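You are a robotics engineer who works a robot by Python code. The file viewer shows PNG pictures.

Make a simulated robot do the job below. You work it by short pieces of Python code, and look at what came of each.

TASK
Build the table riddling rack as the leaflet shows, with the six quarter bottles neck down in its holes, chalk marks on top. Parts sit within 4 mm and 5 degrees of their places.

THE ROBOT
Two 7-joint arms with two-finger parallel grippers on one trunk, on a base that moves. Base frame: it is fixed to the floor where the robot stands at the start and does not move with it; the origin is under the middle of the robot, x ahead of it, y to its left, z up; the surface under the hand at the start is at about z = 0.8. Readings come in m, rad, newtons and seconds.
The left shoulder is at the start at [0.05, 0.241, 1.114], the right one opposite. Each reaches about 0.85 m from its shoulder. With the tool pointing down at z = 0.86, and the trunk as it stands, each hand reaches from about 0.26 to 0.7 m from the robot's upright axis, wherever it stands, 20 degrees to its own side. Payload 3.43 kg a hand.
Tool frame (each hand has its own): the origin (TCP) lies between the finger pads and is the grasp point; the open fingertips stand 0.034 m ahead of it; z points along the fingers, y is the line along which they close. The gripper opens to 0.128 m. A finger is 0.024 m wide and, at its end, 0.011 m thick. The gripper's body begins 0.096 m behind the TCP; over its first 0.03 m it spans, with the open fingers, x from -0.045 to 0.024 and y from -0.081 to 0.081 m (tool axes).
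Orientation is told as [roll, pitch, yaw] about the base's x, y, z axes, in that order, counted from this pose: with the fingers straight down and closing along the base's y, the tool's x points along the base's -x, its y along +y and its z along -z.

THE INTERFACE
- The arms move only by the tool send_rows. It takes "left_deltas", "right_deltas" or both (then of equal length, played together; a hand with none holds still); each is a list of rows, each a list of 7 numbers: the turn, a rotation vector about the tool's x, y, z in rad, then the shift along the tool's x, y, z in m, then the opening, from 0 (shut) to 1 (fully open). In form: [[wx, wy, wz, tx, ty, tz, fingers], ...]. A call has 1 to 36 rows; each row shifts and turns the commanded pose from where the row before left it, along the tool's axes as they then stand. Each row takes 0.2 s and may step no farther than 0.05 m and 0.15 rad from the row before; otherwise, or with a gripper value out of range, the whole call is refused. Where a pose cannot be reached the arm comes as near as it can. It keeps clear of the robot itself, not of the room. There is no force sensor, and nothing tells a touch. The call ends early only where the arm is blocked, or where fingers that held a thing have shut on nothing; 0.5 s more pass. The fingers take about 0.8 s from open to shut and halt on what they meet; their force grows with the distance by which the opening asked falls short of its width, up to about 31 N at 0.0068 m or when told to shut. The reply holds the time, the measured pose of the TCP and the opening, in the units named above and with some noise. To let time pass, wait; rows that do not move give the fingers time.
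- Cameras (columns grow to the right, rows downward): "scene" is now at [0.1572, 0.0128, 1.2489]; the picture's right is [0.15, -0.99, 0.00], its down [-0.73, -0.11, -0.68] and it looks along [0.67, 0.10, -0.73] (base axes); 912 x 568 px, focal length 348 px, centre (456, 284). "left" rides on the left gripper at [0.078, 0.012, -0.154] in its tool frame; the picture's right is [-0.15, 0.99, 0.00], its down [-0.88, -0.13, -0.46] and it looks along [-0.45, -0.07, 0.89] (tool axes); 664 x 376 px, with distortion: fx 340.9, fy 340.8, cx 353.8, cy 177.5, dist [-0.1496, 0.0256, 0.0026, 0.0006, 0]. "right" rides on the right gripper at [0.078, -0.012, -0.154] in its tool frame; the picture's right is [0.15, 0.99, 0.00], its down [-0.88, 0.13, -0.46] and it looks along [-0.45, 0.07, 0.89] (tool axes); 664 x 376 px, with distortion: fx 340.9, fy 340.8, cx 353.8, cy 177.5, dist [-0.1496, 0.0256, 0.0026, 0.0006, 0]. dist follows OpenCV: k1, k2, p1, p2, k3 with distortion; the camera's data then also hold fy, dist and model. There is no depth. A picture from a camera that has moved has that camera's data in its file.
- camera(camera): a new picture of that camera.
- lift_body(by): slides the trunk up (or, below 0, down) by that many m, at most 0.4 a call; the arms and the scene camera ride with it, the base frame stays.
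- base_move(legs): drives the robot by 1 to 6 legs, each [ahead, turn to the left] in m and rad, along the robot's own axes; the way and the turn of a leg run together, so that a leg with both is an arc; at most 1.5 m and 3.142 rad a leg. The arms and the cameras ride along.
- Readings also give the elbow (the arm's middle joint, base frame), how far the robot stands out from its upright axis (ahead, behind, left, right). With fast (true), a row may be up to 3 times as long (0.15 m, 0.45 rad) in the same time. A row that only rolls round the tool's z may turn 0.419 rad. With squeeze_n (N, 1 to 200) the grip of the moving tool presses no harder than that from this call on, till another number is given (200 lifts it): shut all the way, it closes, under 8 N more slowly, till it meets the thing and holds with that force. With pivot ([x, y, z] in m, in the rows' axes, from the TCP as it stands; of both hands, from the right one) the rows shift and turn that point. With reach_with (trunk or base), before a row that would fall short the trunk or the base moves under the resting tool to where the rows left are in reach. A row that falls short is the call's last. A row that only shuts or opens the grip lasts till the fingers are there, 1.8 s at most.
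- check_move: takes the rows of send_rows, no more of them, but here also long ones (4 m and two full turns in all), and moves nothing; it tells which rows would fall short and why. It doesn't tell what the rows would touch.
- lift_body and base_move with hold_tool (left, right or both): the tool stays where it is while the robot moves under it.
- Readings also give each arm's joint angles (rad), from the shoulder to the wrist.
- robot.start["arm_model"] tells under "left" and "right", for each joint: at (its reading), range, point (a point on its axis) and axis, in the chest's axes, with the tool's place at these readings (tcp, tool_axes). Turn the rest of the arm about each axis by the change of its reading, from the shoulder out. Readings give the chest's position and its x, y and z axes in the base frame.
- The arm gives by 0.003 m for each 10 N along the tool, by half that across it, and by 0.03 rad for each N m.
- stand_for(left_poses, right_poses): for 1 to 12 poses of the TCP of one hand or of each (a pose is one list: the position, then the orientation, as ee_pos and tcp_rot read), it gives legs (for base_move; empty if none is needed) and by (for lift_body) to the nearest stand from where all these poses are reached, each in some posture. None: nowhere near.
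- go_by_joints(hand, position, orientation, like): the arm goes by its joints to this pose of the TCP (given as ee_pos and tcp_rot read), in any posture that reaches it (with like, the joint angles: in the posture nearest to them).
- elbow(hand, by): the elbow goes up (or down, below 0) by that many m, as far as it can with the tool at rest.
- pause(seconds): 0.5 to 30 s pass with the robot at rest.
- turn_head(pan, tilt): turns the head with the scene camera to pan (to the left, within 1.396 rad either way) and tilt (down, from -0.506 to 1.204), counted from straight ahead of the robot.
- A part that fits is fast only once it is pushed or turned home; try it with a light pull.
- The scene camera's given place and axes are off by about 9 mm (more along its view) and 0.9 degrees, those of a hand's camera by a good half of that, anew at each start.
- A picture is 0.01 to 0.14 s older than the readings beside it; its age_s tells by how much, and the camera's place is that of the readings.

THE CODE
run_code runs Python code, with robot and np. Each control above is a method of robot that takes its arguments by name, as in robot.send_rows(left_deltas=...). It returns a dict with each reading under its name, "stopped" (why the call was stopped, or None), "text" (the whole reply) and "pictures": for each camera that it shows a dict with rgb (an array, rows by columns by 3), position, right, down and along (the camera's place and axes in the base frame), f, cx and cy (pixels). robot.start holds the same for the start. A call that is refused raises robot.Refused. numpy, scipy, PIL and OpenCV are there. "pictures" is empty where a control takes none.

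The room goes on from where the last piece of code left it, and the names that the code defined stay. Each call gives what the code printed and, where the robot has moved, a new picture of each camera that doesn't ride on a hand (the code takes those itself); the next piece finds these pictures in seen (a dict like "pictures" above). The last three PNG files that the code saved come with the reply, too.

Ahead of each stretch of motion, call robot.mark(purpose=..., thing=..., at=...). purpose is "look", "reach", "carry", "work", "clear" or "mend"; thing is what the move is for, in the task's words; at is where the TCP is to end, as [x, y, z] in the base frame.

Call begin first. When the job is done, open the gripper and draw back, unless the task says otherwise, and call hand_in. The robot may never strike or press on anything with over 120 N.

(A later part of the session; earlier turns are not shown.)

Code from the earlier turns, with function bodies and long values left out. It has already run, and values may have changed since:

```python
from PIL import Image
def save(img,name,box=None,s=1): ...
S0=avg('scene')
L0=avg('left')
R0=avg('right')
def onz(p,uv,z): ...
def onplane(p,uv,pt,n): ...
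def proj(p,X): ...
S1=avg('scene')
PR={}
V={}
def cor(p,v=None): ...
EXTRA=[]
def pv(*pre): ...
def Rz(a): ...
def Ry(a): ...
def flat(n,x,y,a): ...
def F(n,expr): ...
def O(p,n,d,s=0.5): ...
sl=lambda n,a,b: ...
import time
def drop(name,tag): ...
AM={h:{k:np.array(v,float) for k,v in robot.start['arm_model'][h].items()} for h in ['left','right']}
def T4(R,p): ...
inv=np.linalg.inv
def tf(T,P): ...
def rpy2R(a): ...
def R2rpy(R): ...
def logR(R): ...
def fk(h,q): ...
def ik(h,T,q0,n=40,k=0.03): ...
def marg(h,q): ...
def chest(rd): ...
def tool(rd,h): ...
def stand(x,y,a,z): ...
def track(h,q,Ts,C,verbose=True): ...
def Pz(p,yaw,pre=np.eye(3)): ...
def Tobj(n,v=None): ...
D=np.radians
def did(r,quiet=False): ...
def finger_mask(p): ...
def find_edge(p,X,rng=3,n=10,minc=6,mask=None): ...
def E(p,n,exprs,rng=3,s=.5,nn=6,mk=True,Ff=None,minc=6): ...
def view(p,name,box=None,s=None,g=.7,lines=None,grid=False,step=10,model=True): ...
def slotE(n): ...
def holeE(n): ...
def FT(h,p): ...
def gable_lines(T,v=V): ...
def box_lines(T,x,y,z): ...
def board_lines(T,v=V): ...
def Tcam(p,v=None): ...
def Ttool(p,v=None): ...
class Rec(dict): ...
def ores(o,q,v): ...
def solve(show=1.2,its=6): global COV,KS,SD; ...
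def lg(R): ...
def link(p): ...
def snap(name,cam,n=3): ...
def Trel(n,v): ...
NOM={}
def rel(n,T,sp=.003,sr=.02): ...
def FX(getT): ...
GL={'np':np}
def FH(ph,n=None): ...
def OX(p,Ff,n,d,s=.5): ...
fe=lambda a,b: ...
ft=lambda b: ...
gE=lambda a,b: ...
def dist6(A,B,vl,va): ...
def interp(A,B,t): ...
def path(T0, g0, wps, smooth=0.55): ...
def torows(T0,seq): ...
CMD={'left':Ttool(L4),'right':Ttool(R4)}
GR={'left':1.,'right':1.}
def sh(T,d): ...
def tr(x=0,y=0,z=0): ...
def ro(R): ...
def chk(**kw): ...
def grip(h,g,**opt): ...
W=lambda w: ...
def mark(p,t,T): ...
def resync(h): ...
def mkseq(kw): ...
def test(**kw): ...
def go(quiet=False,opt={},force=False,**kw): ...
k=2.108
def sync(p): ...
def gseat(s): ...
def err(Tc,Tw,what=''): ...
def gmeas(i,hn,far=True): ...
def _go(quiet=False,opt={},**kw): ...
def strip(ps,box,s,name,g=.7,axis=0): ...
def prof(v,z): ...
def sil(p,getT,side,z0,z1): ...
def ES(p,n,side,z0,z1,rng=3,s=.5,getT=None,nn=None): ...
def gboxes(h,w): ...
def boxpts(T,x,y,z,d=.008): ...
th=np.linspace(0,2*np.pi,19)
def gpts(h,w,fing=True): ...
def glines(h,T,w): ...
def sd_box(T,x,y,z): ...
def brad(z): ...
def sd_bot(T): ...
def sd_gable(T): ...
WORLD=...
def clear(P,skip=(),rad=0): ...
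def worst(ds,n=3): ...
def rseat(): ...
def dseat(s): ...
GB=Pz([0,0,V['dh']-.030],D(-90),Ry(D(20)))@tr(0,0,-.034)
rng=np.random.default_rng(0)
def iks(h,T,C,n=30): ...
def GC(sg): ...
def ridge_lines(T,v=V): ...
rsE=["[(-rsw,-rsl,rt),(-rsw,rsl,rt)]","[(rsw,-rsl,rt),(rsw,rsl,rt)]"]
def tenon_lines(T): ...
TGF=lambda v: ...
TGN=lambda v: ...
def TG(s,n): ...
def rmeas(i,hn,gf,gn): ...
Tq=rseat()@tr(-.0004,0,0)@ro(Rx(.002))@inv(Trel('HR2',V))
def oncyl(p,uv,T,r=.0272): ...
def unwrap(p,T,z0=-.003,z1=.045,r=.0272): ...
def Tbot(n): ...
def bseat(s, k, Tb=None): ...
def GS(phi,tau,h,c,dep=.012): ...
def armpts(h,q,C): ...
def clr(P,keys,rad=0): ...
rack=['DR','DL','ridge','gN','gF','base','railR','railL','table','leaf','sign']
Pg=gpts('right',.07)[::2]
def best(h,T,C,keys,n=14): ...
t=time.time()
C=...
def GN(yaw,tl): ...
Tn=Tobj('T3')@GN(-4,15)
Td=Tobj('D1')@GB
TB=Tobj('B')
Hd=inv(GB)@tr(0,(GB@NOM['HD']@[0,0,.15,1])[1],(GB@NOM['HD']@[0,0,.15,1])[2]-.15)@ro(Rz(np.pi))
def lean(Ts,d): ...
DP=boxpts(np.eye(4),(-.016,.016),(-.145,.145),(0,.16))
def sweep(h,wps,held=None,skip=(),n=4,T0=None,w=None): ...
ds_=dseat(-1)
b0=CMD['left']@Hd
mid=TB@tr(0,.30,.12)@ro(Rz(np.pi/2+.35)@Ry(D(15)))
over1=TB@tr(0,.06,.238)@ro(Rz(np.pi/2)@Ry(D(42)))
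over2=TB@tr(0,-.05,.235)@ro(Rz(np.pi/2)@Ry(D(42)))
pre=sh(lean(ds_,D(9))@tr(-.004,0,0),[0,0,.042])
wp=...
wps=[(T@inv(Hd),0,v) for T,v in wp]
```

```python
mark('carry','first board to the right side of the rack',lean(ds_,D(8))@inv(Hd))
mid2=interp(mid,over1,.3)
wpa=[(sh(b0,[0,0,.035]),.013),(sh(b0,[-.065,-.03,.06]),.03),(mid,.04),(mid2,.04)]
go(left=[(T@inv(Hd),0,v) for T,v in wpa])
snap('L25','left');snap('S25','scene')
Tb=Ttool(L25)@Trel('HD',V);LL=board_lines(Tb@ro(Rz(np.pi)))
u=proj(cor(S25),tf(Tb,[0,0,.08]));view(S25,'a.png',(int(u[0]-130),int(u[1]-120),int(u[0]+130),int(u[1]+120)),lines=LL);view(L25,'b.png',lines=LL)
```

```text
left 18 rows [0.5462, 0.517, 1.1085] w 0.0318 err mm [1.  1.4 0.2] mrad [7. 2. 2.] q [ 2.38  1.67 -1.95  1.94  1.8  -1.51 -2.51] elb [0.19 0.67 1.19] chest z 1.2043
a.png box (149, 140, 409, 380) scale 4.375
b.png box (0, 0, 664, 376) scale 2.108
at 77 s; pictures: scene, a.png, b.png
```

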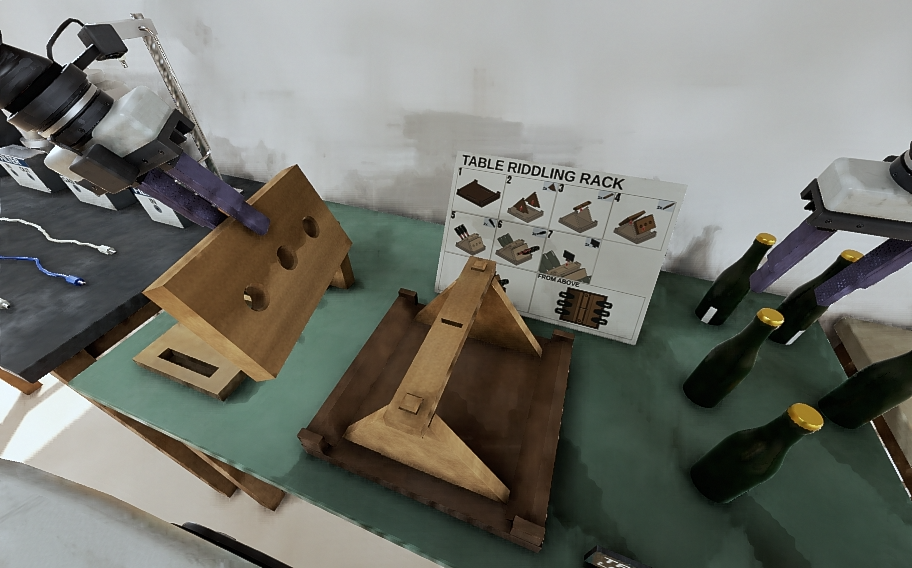

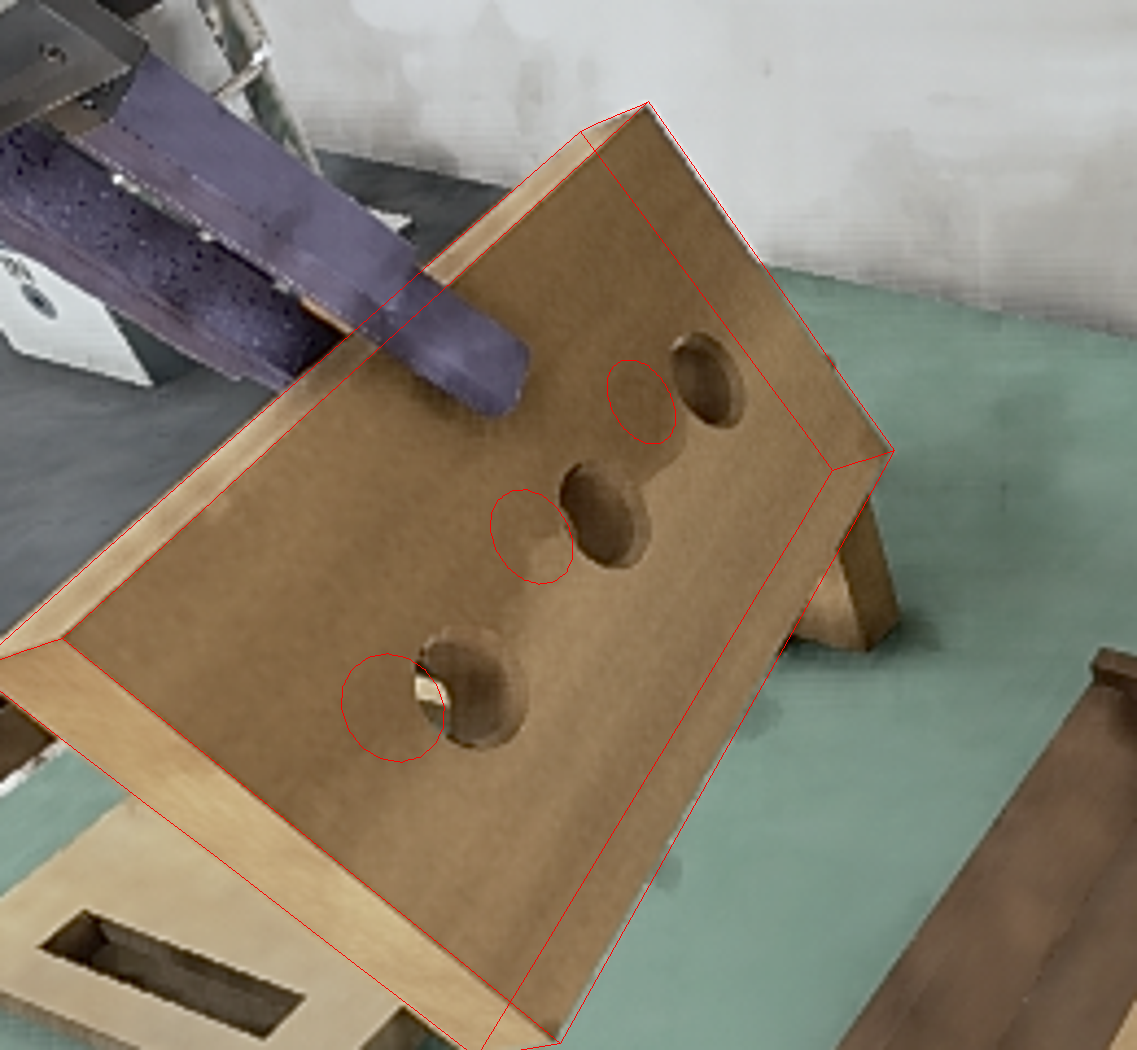

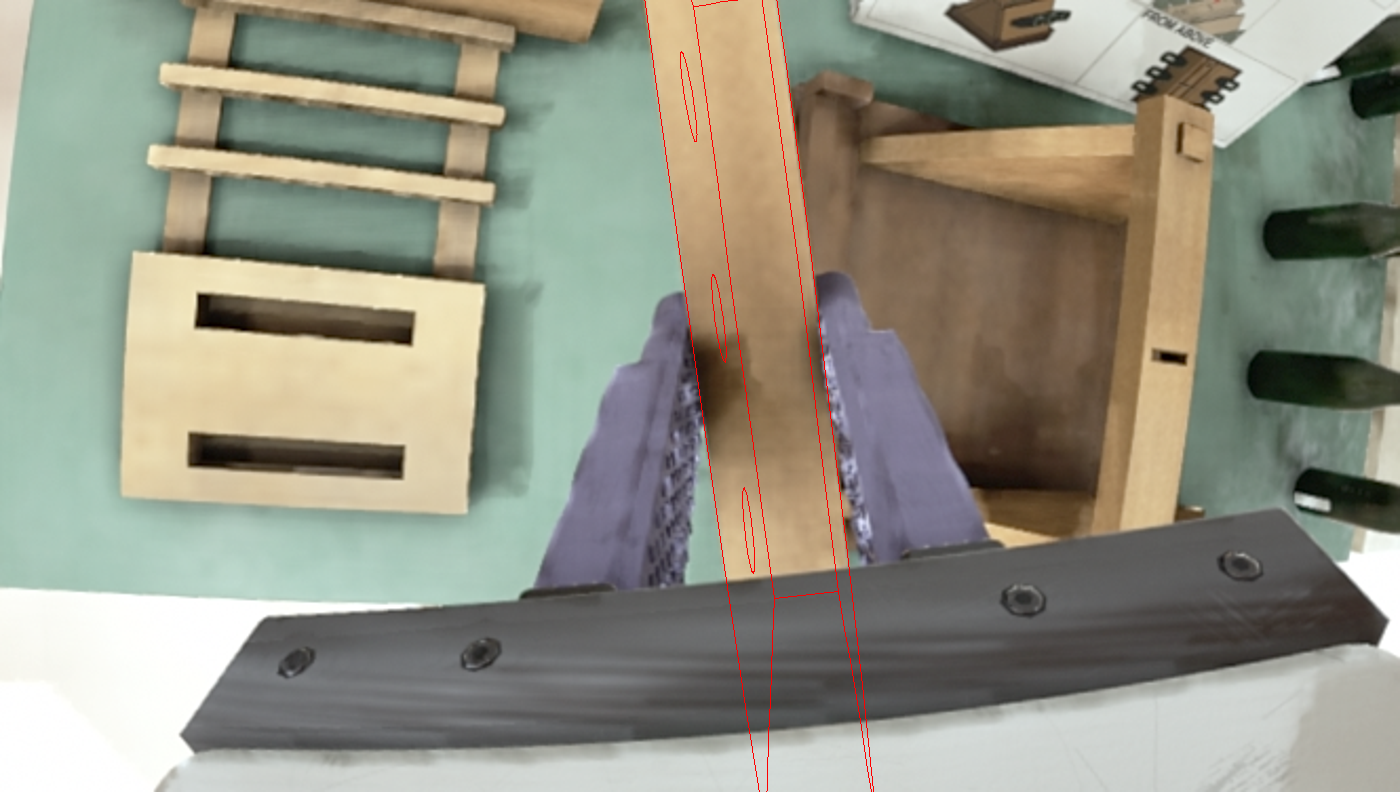

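```python
Fh=FH(L25,'HD')
E(S25,'HD',["[(-dt,-dl,0),(-dt,-dl,dh)]","[(-dt,-dl,0),(-dt,dl,0)]","[(dt,-dl,dh),(dt,-.06,dh)]","[(dt,.04,dh),(dt,dl,dh)]","[(dt,dl,dh),(dt,dl,.06)]"],2.5,.4,Ff=Fh)
E(L25,'HD',["[(-dt,-.1,dh),(-dt,-.02,dh)]","[(dt,-.1,dh),(dt,-.02,dh)]"],2.5,.5,Ff=Fh)
def anchor(s_): E(s_,'B',["[(-bl,-bw,0),(-bl,bw,0)]","[(bpo,-bpY,bph),(bpo,-bpy,bph)]","[(-bl,-bw,0),(bl,-bw,0)]"],2,.5)
anchor(S25);solve(2);pv('HD','d')
Tb=Ttool(L25)@Trel('HD',V);cc=GL['circ']
LL=[tf(Tb,cc(x,V['ds'],V['dh']/2,r_)) for x,r_ in [(-.016,.0168),(-.012,.0142),(.012,.0142)]]
view(S25,'a.png',(232,276,280,318),s=14,lines=LL,model=False);view(S25,'b.png',(232,276,280,318),s=14,model=False)
save(np.concatenate([np.array(Image.open(n)) for n in ['a.png','b.png']],1),'a.png')
LL=[tf(Tobj('D2'),cc(x,y,V['dh']/2,r_)) for x,r_ in [(-.016,.0168),(-.012,.0142)] for y in (0,)]
view(L13,'b.png',(560,60,610,115),s=12,lines=LL,model=False);view(L13,'c.png',(560,60,610,115),s=12,model=False)
save(np.concatenate([np.array(Image.open(n)) for n in ['b.png','c.png']],1),'b.png')
view(R23,'c.png',(250,40,480,300),lines=[tf(Tobj('T3'),np.c_[.0133*np.cos(th),.0133*np.sin(th),0*th+.197])],model=False)
```

```text
rms 0.321 its 4
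HD_0=0.0002(0.4)  HD_1=-0.0000(0.9)  HD_2=0.0005(0.7)  HD_3=0.0023(2.6)  HD_4=-0.0012(2.7)  HD_5=0.0006(3.2)
dl=0.1448(0.3)  dt=0.0161(0.1)  dh=0.1602(0.4)  ds=0.0799(0.7)  dz=0.0809(0.6)  dr=0.0160(5.0)
a.png box (232, 276, 280, 318) scale 14
b.png box (232, 276, 280, 318) scale 14
b.png box (560, 60, 610, 115) scale 12
c.png box (560, 60, 610, 115) scale 12
c.png box (250, 40, 480, 300) scale 4.038
at 77 s; pictures: a.png, b.png, c.png
```

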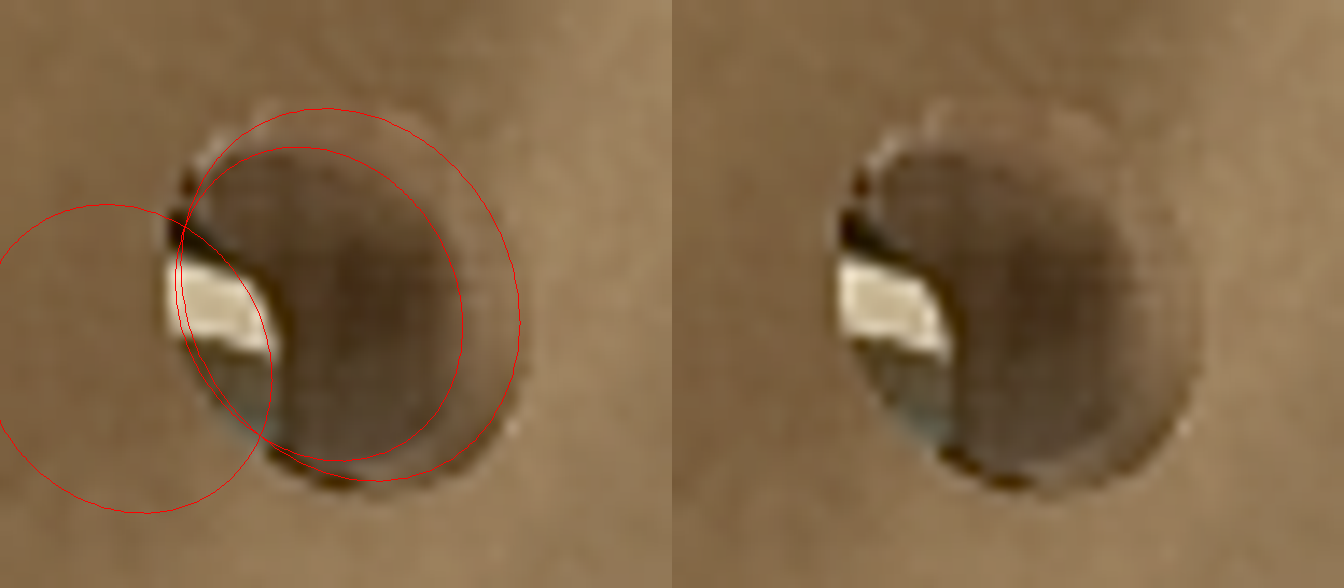

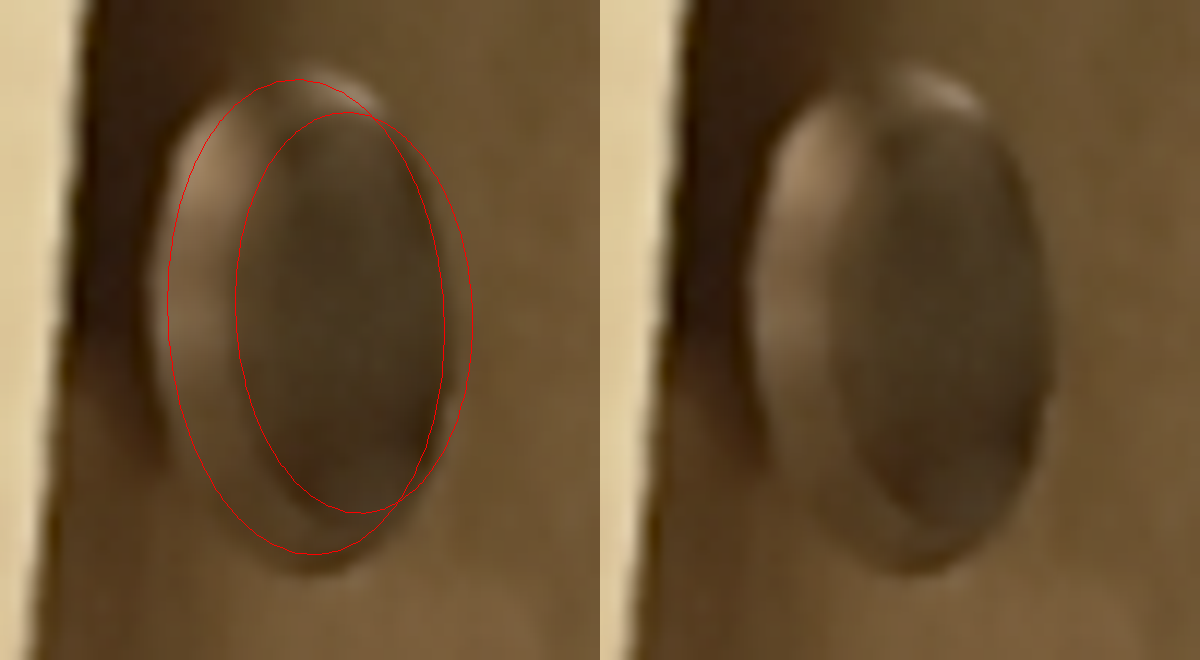

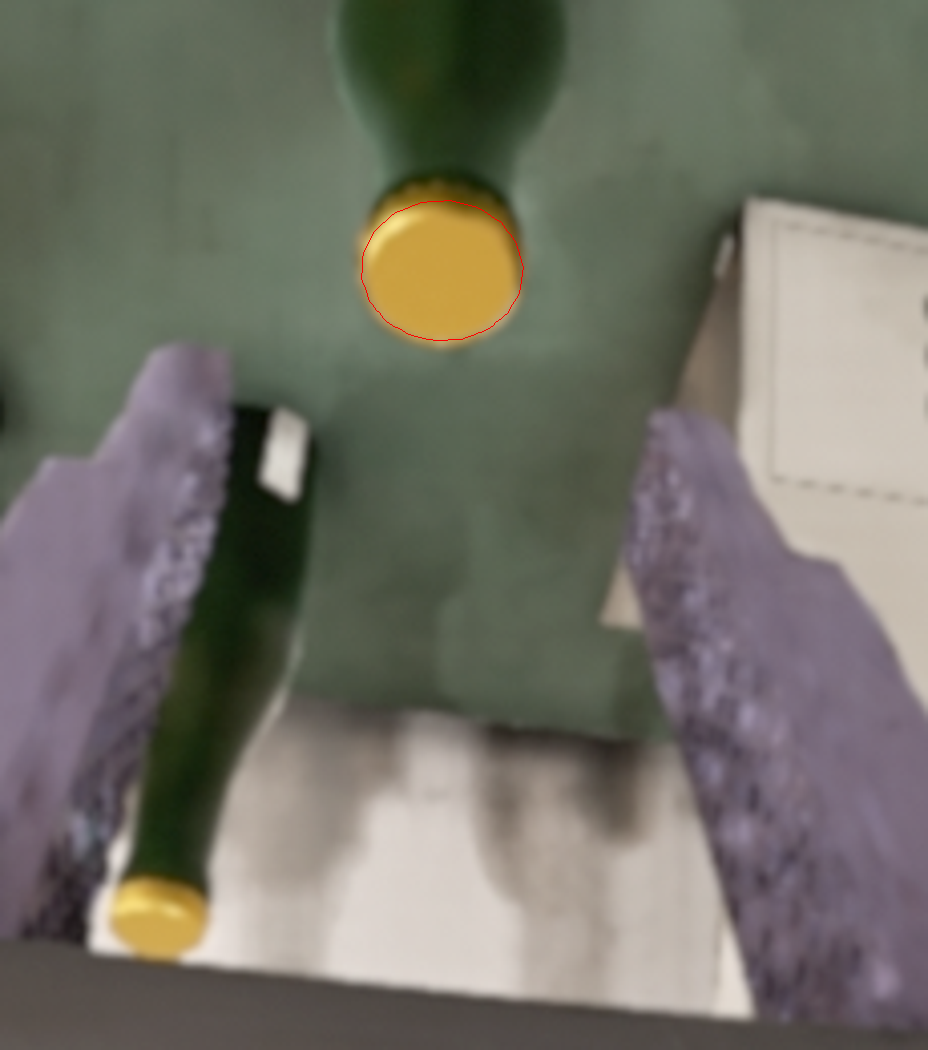

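```python
V['dr']=.018;PR['dr']=(.018,.001);EXTRA.append(lambda v:(v['dz']-v['dh']/2)/.0003)
sync(L25);Hd=Trel('HD',V);ds_=dseat(-1)
pre=sh(lean(ds_,D(9))@tr(-.003,0,0),[0,0,.034])
wps=[(T@inv(Hd),0,v) for T,v in [(over1,.04),(over2,.04),(sh(pre,[0,0,.09]),.035),(pre,.022)]]
sweep('left',wps,tf(Hd,DP),skip=('DR','DL','table'))
go(left=wps)
snap('L26','left');snap('S26','scene');snap('R26','right')
Tb=Ttool(L26)@Trel('HD',V)
def post_lines(): return sum([box_lines(Tobj('B'),(a*V['bpi'],a*V['bpo']),(b*V['bpy'],b*V['bpY']),(V['bph'],V['bph']+1e-5))[:1] for a in(1,-1) for b in (1,-1)],[])
LL=board_lines(Tb)+post_lines()+ridge_lines(rseat())
view(S26,'a.png',(400,220,640,560),lines=LL);view(L26,'b.png',lines=LL);view(R26,'c.png',(440,0,664,260),lines=LL)
```

```text
hand [('ridge', 22), ('gN', 72), ('gF', 102), ('railR', 137)]
held [('railR', 12), ('gN', 23), ('gF', 23), ('ridge', 33)]
left 16 rows [0.5299, 0.1577, 1.0277] w 0.0318 err mm [ 0.3 -2.4  4.5] mrad [-8.  2.  6.] q [ 2.21  0.73 -2.19  2.26  1.46 -0.67 -1.48] elb [0.39 0.53 1.34] chest z 1.2048
a.png box (400, 220, 640, 560) scale 3.088
b.png box (0, 0, 664, 376) scale 2.108
c.png box (440, 0, 664, 260) scale 4.038
at 81 s; pictures: scene, a.png, b.png, c.png
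```

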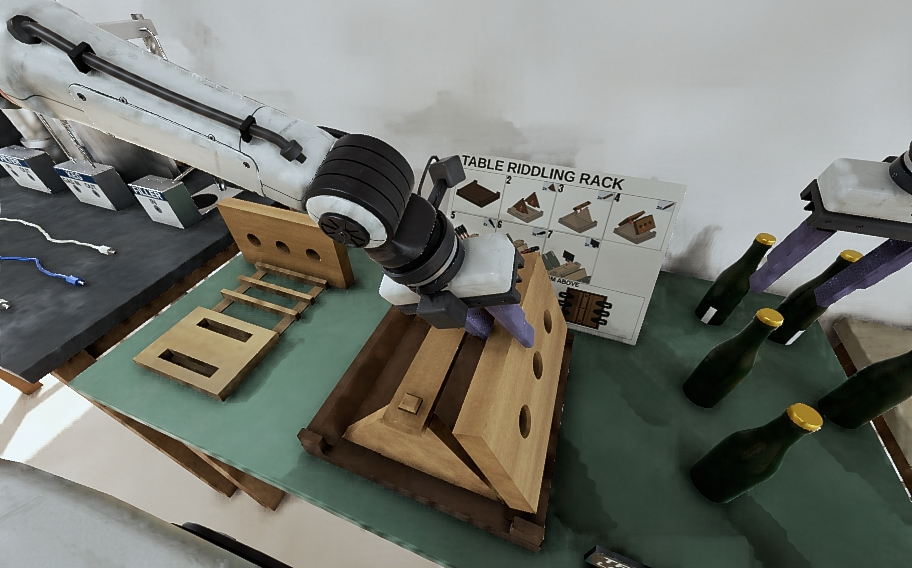

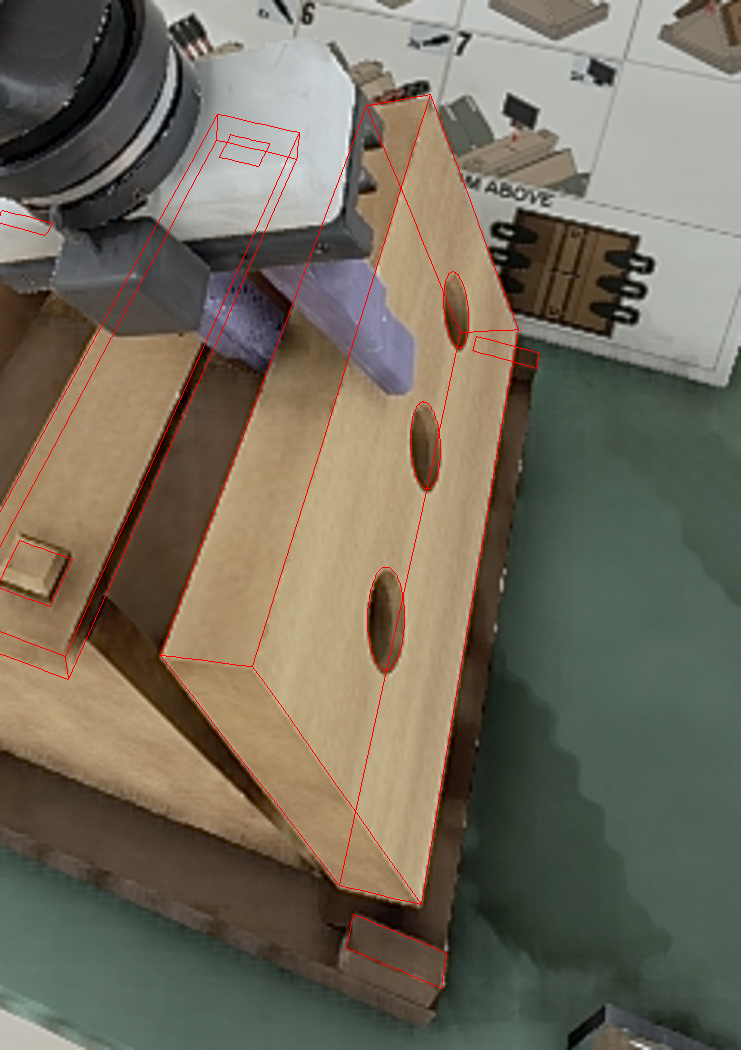

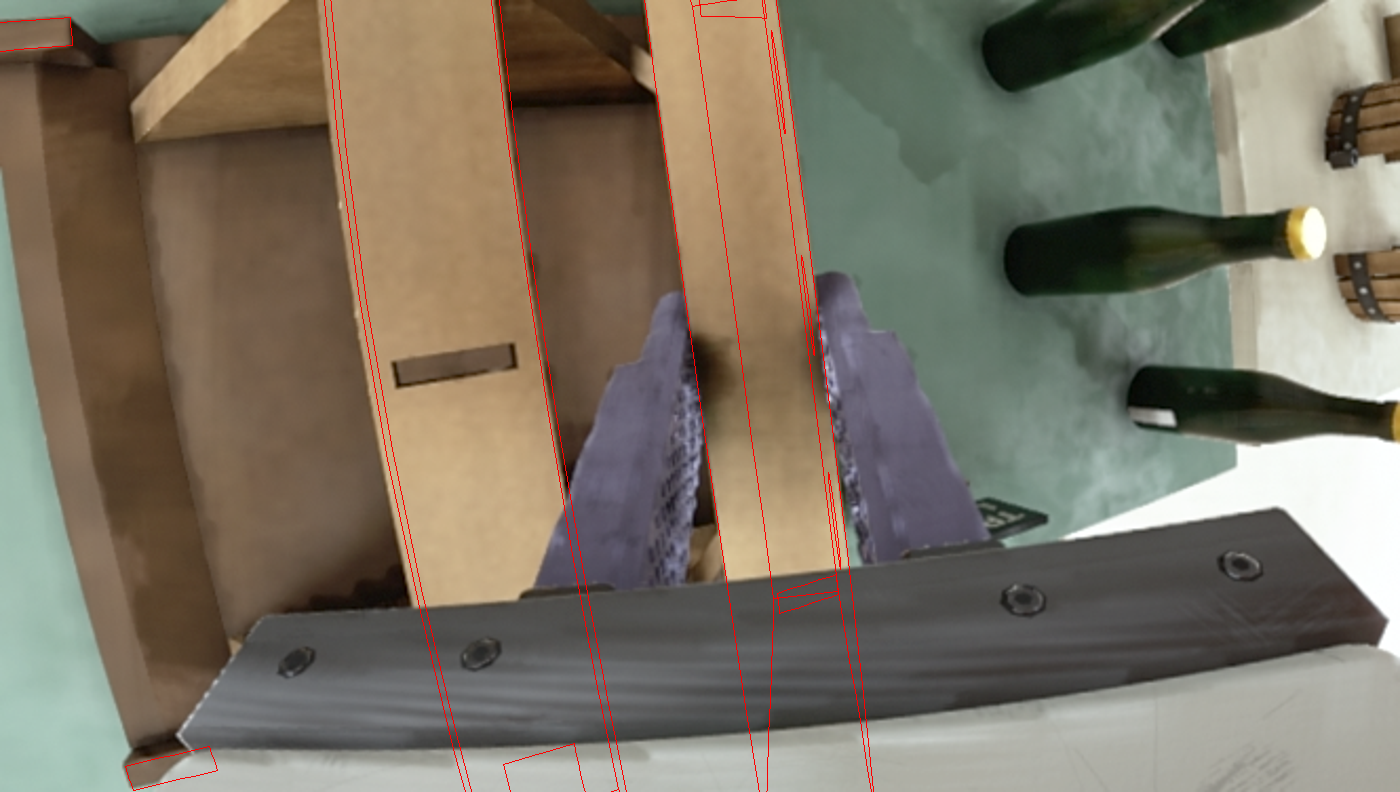

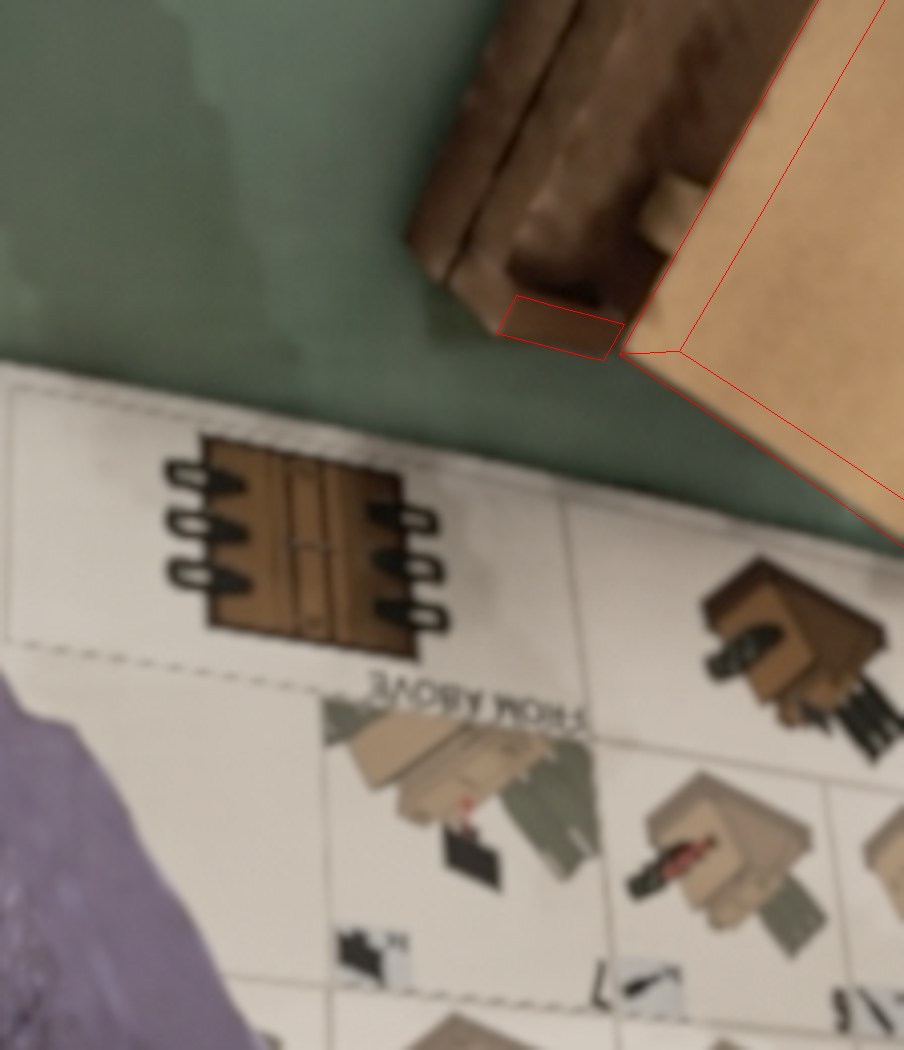

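```python
Fh=FH(L26,'HD')
E(S26,'HD',["[(-dt,-dl,0),(-dt,-dl,dh)]","[(-dt,-dl,0),(-dt,dl,0)]","[(dt,.04,dh),(dt,dl-.03,dh)]","[(-dt,dl,0),(dt,dl,0)]"],2.5,.4,Ff=Fh)
E(R26,'HD',["[(-dt,-dl,0),(-dt,-dl,.08)]","[(-dt,-dl,0),(-dt,-.04,0)]"],2.5,.5,Ff=Fh)
E(R26,'B',["[(bpo,-bpY,bph),(bpo,-bpy,bph)]"],2,.6)
rel('RS',np.eye(4),[.001,.0005,.0007],[.005,.003,.003]);TRS=lambda v:Tobj('B',v)@tr(0,0,v['bh']+v['gh'])@Trel('RS',v)
rsE4=rsE+["[(-rsw,rsl,rt),(rsw,rsl,rt)]","[(-rsw,-rsl,rt),(rsw,-rsl,rt)]"]
E(S23,'RS',["[(-.1,rw,rt),(0,rw,rt)]","[(-.1,-rw,0),(0,-rw,0)]"]+rsE,1.5,.4,Ff=FX(TRS))
E(L26,'RS',["[(-.05,rw,0),(.04,rw,0)]","[(-.02,-rw,rt),(.04,-rw,rt)]"],3,.6,Ff=FX(TRS))
OX(L26,FX(TRS),'RS',{'(rsw,rsl,rt)':(392/k-.5,361/k-.5),'(rsw,-rsl,rt)':(514.5/k-.5,342.5/k-.5),'(-rsw,-rsl,rt)':(518/k-.5,368/k-.5),'(-rsw,rsl,rt)':(396/k-.5,388/k-.5)},.6)
anchor(S26);solve(2);sync(L26);Hd=Trel('HD',V);ds_=dseat(-1);pv('RS','rs')
err(CMD['left']@Hd,lean(ds_,D(9)),'board')
WORLD['ridge']=sd_box(TRS(V),(-.145,.145),(-.022,.022),(0,.018))
for d in (7,8,9,10): print(d,worst([clear(tf(lean(ds_,D(d))@inv(Hd),gpts('left',.032)),('DR','DL'))],2))
# let-down: the board's top inner edge rides on the inner finger
def letdown(d,rot,depth,w):
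    Tb=lean(ds_,D(d));e=tr(V['dt'],0,V['dh'])
    return Tb@e@ro(Ry(-D(rot)))@tr(-(w-.032)/2,0,.03-depth)@inv(e)@inv(Hd)
for a in [(8,0,.03,.032),(8,5,.028,.05),(7,15,.024,.065),(5.5,25,.018,.075),(4,35,.012,.08),(3,40,.008,.08),(2,48,.005,.08),(1.5,52,.003,.08)]:
    T=letdown(*a);print(a,T[:3,3].round(3),worst([clear(tf(T,gpts('left',a[3])),('DR','DL'))],1),'board',round(1e3*sd_box(lean(ds_,D(a[0])),(-.016,.016),(-.145,.145),(0,.16))(tf(T,gpts('left',a[3]))[(gpts('left',a[3])[:,1]>0)]).min()))
chk(left=[(lean(ds_,D(8))@inv(Hd),0,0),(letdown(4,35,.012,.08),.6,0),(letdown(2,48,.005,.08),.6,0),(sh(letdown(2,48,.005,.08),[0,0,.03]),.6,0)])
```

```text
rms 0.322 its 3
RS_0=0.0002(0.5)  RS_1=0.0008(0.4)  RS_2=0.0003(0.6)  RS_3=-0.0014(4.9)  RS_4=0.0000(3.0)  RS_5=0.0005(2.7)
rsx=0.1217(0.2)  rsl=0.0155(0.2)  rsw=0.0034(0.1)
board off mm [-21.8  -0.4  34.4] mrad [-2.9  6.1  4.6]
7 [('ridge', -1), ('gN', 46)]
8 [('ridge', 1), ('gN', 47)]
9 [('ridge', 4), ('gN', 50)]
10 [('ridge', 7), ('gN', 53)]
(8, 0, 0.03, 0.032) [0.53  0.165 0.986] [('ridge', 1)] board 0
(8, 5, 0.028, 0.05) [0.53  0.157 0.99 ] [('ridge', 3)] board 15
(7, 15, 0.024, 0.065) [0.529 0.151 0.99 ] [('ridge', 4)] board 23
(5.5, 25, 0.018, 0.075) [0.529 0.148 0.989] [('ridge', 4)] board 27
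(4, 35, 0.012, 0.08) [0.529 0.146 0.986] [('ridge', 3)] board 24
(3, 40, 0.008, 0.08) [0.529 0.147 0.985] [('ridge', 3)] board 21
(2, 48, 0.005, 0.08) [0.529 0.146 0.981] [('ridge', 3)] board 14
(1.5, 52, 0.003, 0.08) [0.529 0.146 0.979] [('ridge', 4)] board 11
CHECK every row is in reach
at 81 s; pictures: scene
```

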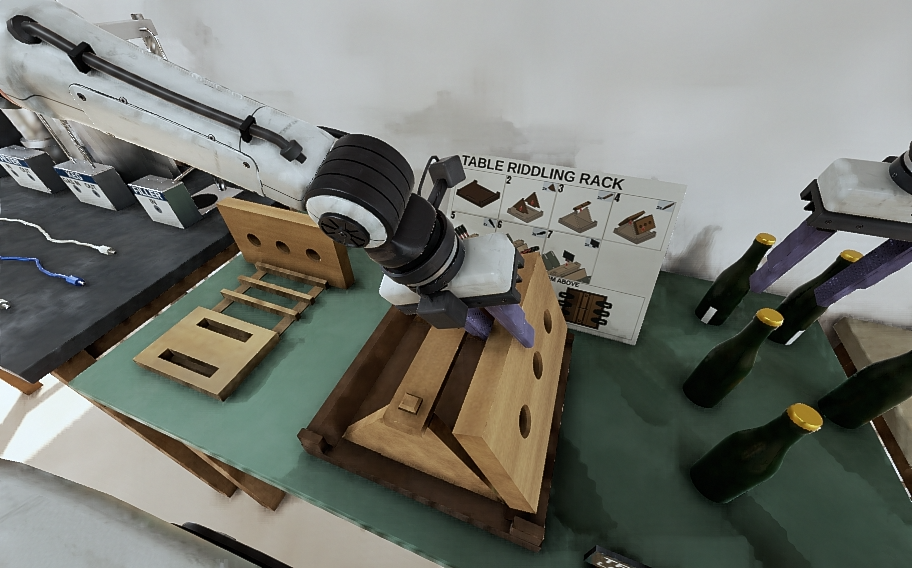

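```python
Ts=lean(ds_,D(9.5))
inward=ds_[:3,0];upb=ds_[:3,2]
go(left=[(sh(Ts,-.003*inward+.012*upb)@inv(Hd),0,.012),(sh(Ts,.0008*inward+.003*upb)@inv(Hd),0,.005),(sh(Ts,.0012*inward-.002*upb)@inv(Hd),0,.004)])
def dmeas(i,hn):
    l=snap(f'L{i}','left');s_=snap(f'S{i}','scene');r_=snap(f'R{i}','right');Fh=FH(l,hn)
    E(s_,hn,["[(-dt,-dl,0),(-dt,-dl,dh)]","[(-dt,-dl,0),(-dt,dl,0)]","[(dt,.04,dh),(dt,dl-.03,dh)]"],2.5,.4,Ff=Fh)
    E(r_,hn,["[(-dt,-dl,0),(-dt,-dl,.08)]","[(-dt,-dl,0),(-dt,-.04,0)]"],2.5,.5,Ff=Fh)
    E(r_,'B',["[(bpo,-bpY,bph),(bpo,-bpy-.015,bph)]","[(.05,-bw,0),(bl,-bw,0)]"],2,.6);anchor(s_);solve(2);return Ttool(l)@Trel(hn,V)
Tb=dmeas(27,'HD');err(Tb,Ts,'board')
LL=board_lines(Tb)+post_lines()
view(S27,'a.png',(400,220,640,560),lines=LL);view(L27,'b.png',model=False)
```

```text
left 8 rows [0.5304, 0.1603, 0.9865] w 0.0318 err mm [ 0.3 -0.9  0.8] mrad [-6.  1. -3.] q [ 2.06  0.74 -2.18  2.26  1.27 -0.68 -1.4 ] elb [0.41 0.53 1.31] chest z 1.2041
rms 0.324 its 3
board off mm [ 0.7 -0.6 -0.8] mrad [-0.3  5.1  0. ]
a.png box (400, 220, 640, 560) scale 3.088
b.png box (0, 0, 664, 376) scale 2.108
at 83 s; pictures: scene, a.png, b.png
```

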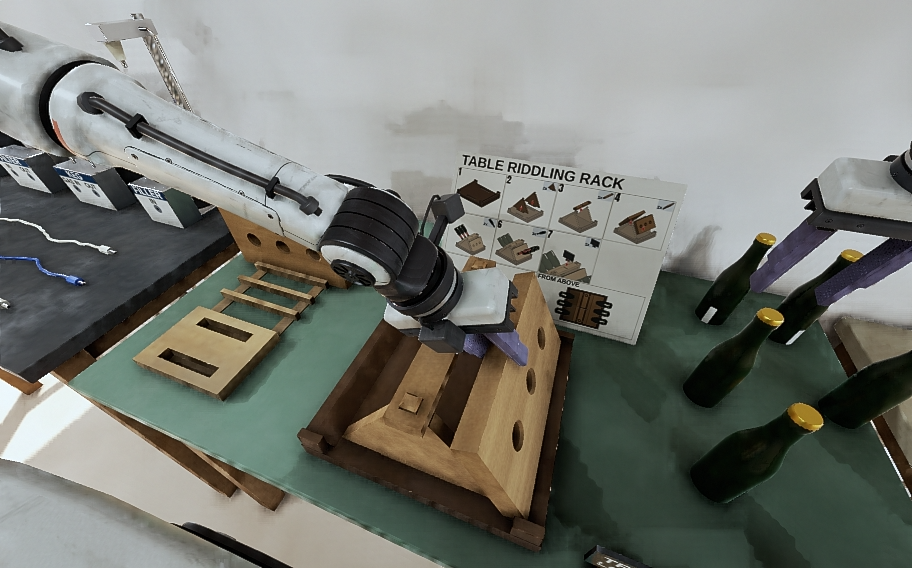

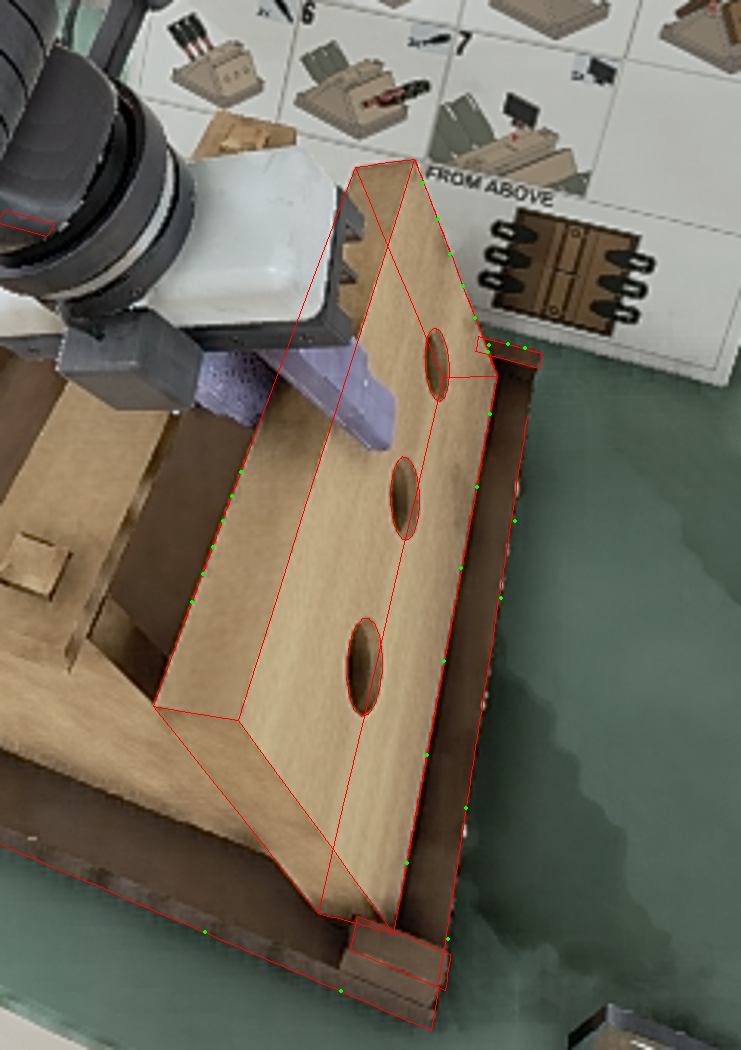

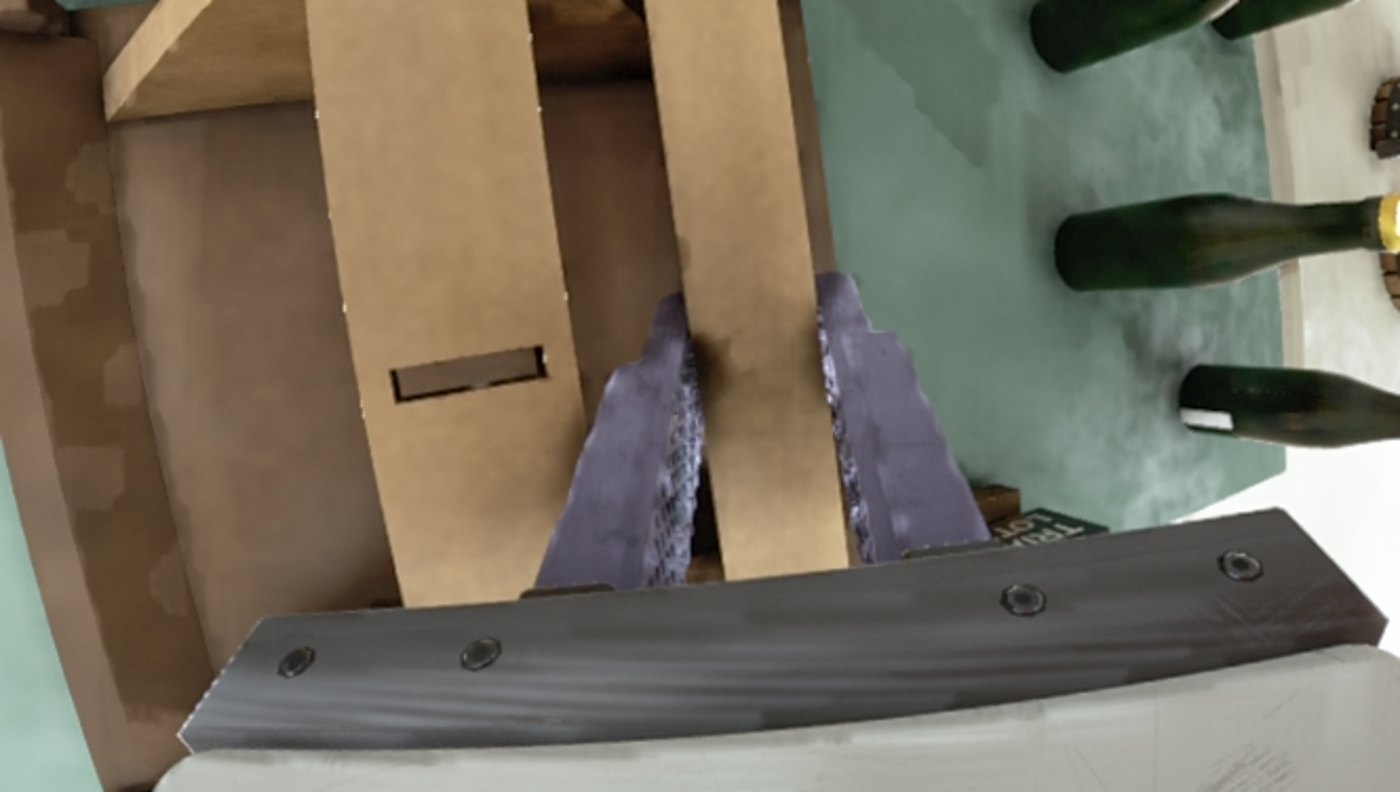

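```python
mark('work','let the first board down onto the gables',letdown(2,50,.004,.08))
grip('left',W(.036))
wps=[(letdown(*a),W(a[3]),.018) for a in [(9.5,5,.029,.05),(8.5,14,.025,.066),(6.5,25,.019,.078),(4.7,35,.013,.08),(3.3,43,.008,.08),(2,50,.004,.08)]]
T_=letdown(1.7,51,-.006,.08);wps+=[(T_,W(.08),.004),(sh(T_,[0,-.004,.03]),W(.08),.015)]
sweep('left',wps,skip=('DR','DL'))
go(left=wps)
snap('L28','left');snap('S28','scene');snap('R28','right')
LL=board_lines(dseat(-1))+post_lines()
view(S28,'a.png',(400,220,640,560),lines=LL);view(L28,'b.png',lines=LL);view(R28,'c.png',(480,0,664,160),lines=LL)
```

```text
left width 0.0362 err mm [ 2.1 -0.9  0.5] mrad [ 2. -3.  2.]
hand [('ridge', 4), ('gN', 53), ('railR', 72), ('gF', 102)]
left 15 rows [0.5281, 0.136, 1.0175] w 0.0796 err mm [-0.6 -2.7 -1.2] mrad [-1. -1. -2.] q [ 2.2   0.06 -2.07  1.91  1.74 -1.31 -1.52] elb [0.43 0.34 1.38] chest z 1.2037
a.png box (400, 220, 640, 560) scale 3.088
b.png box (0, 0, 664, 376) scale 2.108
c.png box (480, 0, 664, 160) scale 6.562
at 88 s; pictures: scene, a.png, b.png, c.png
```

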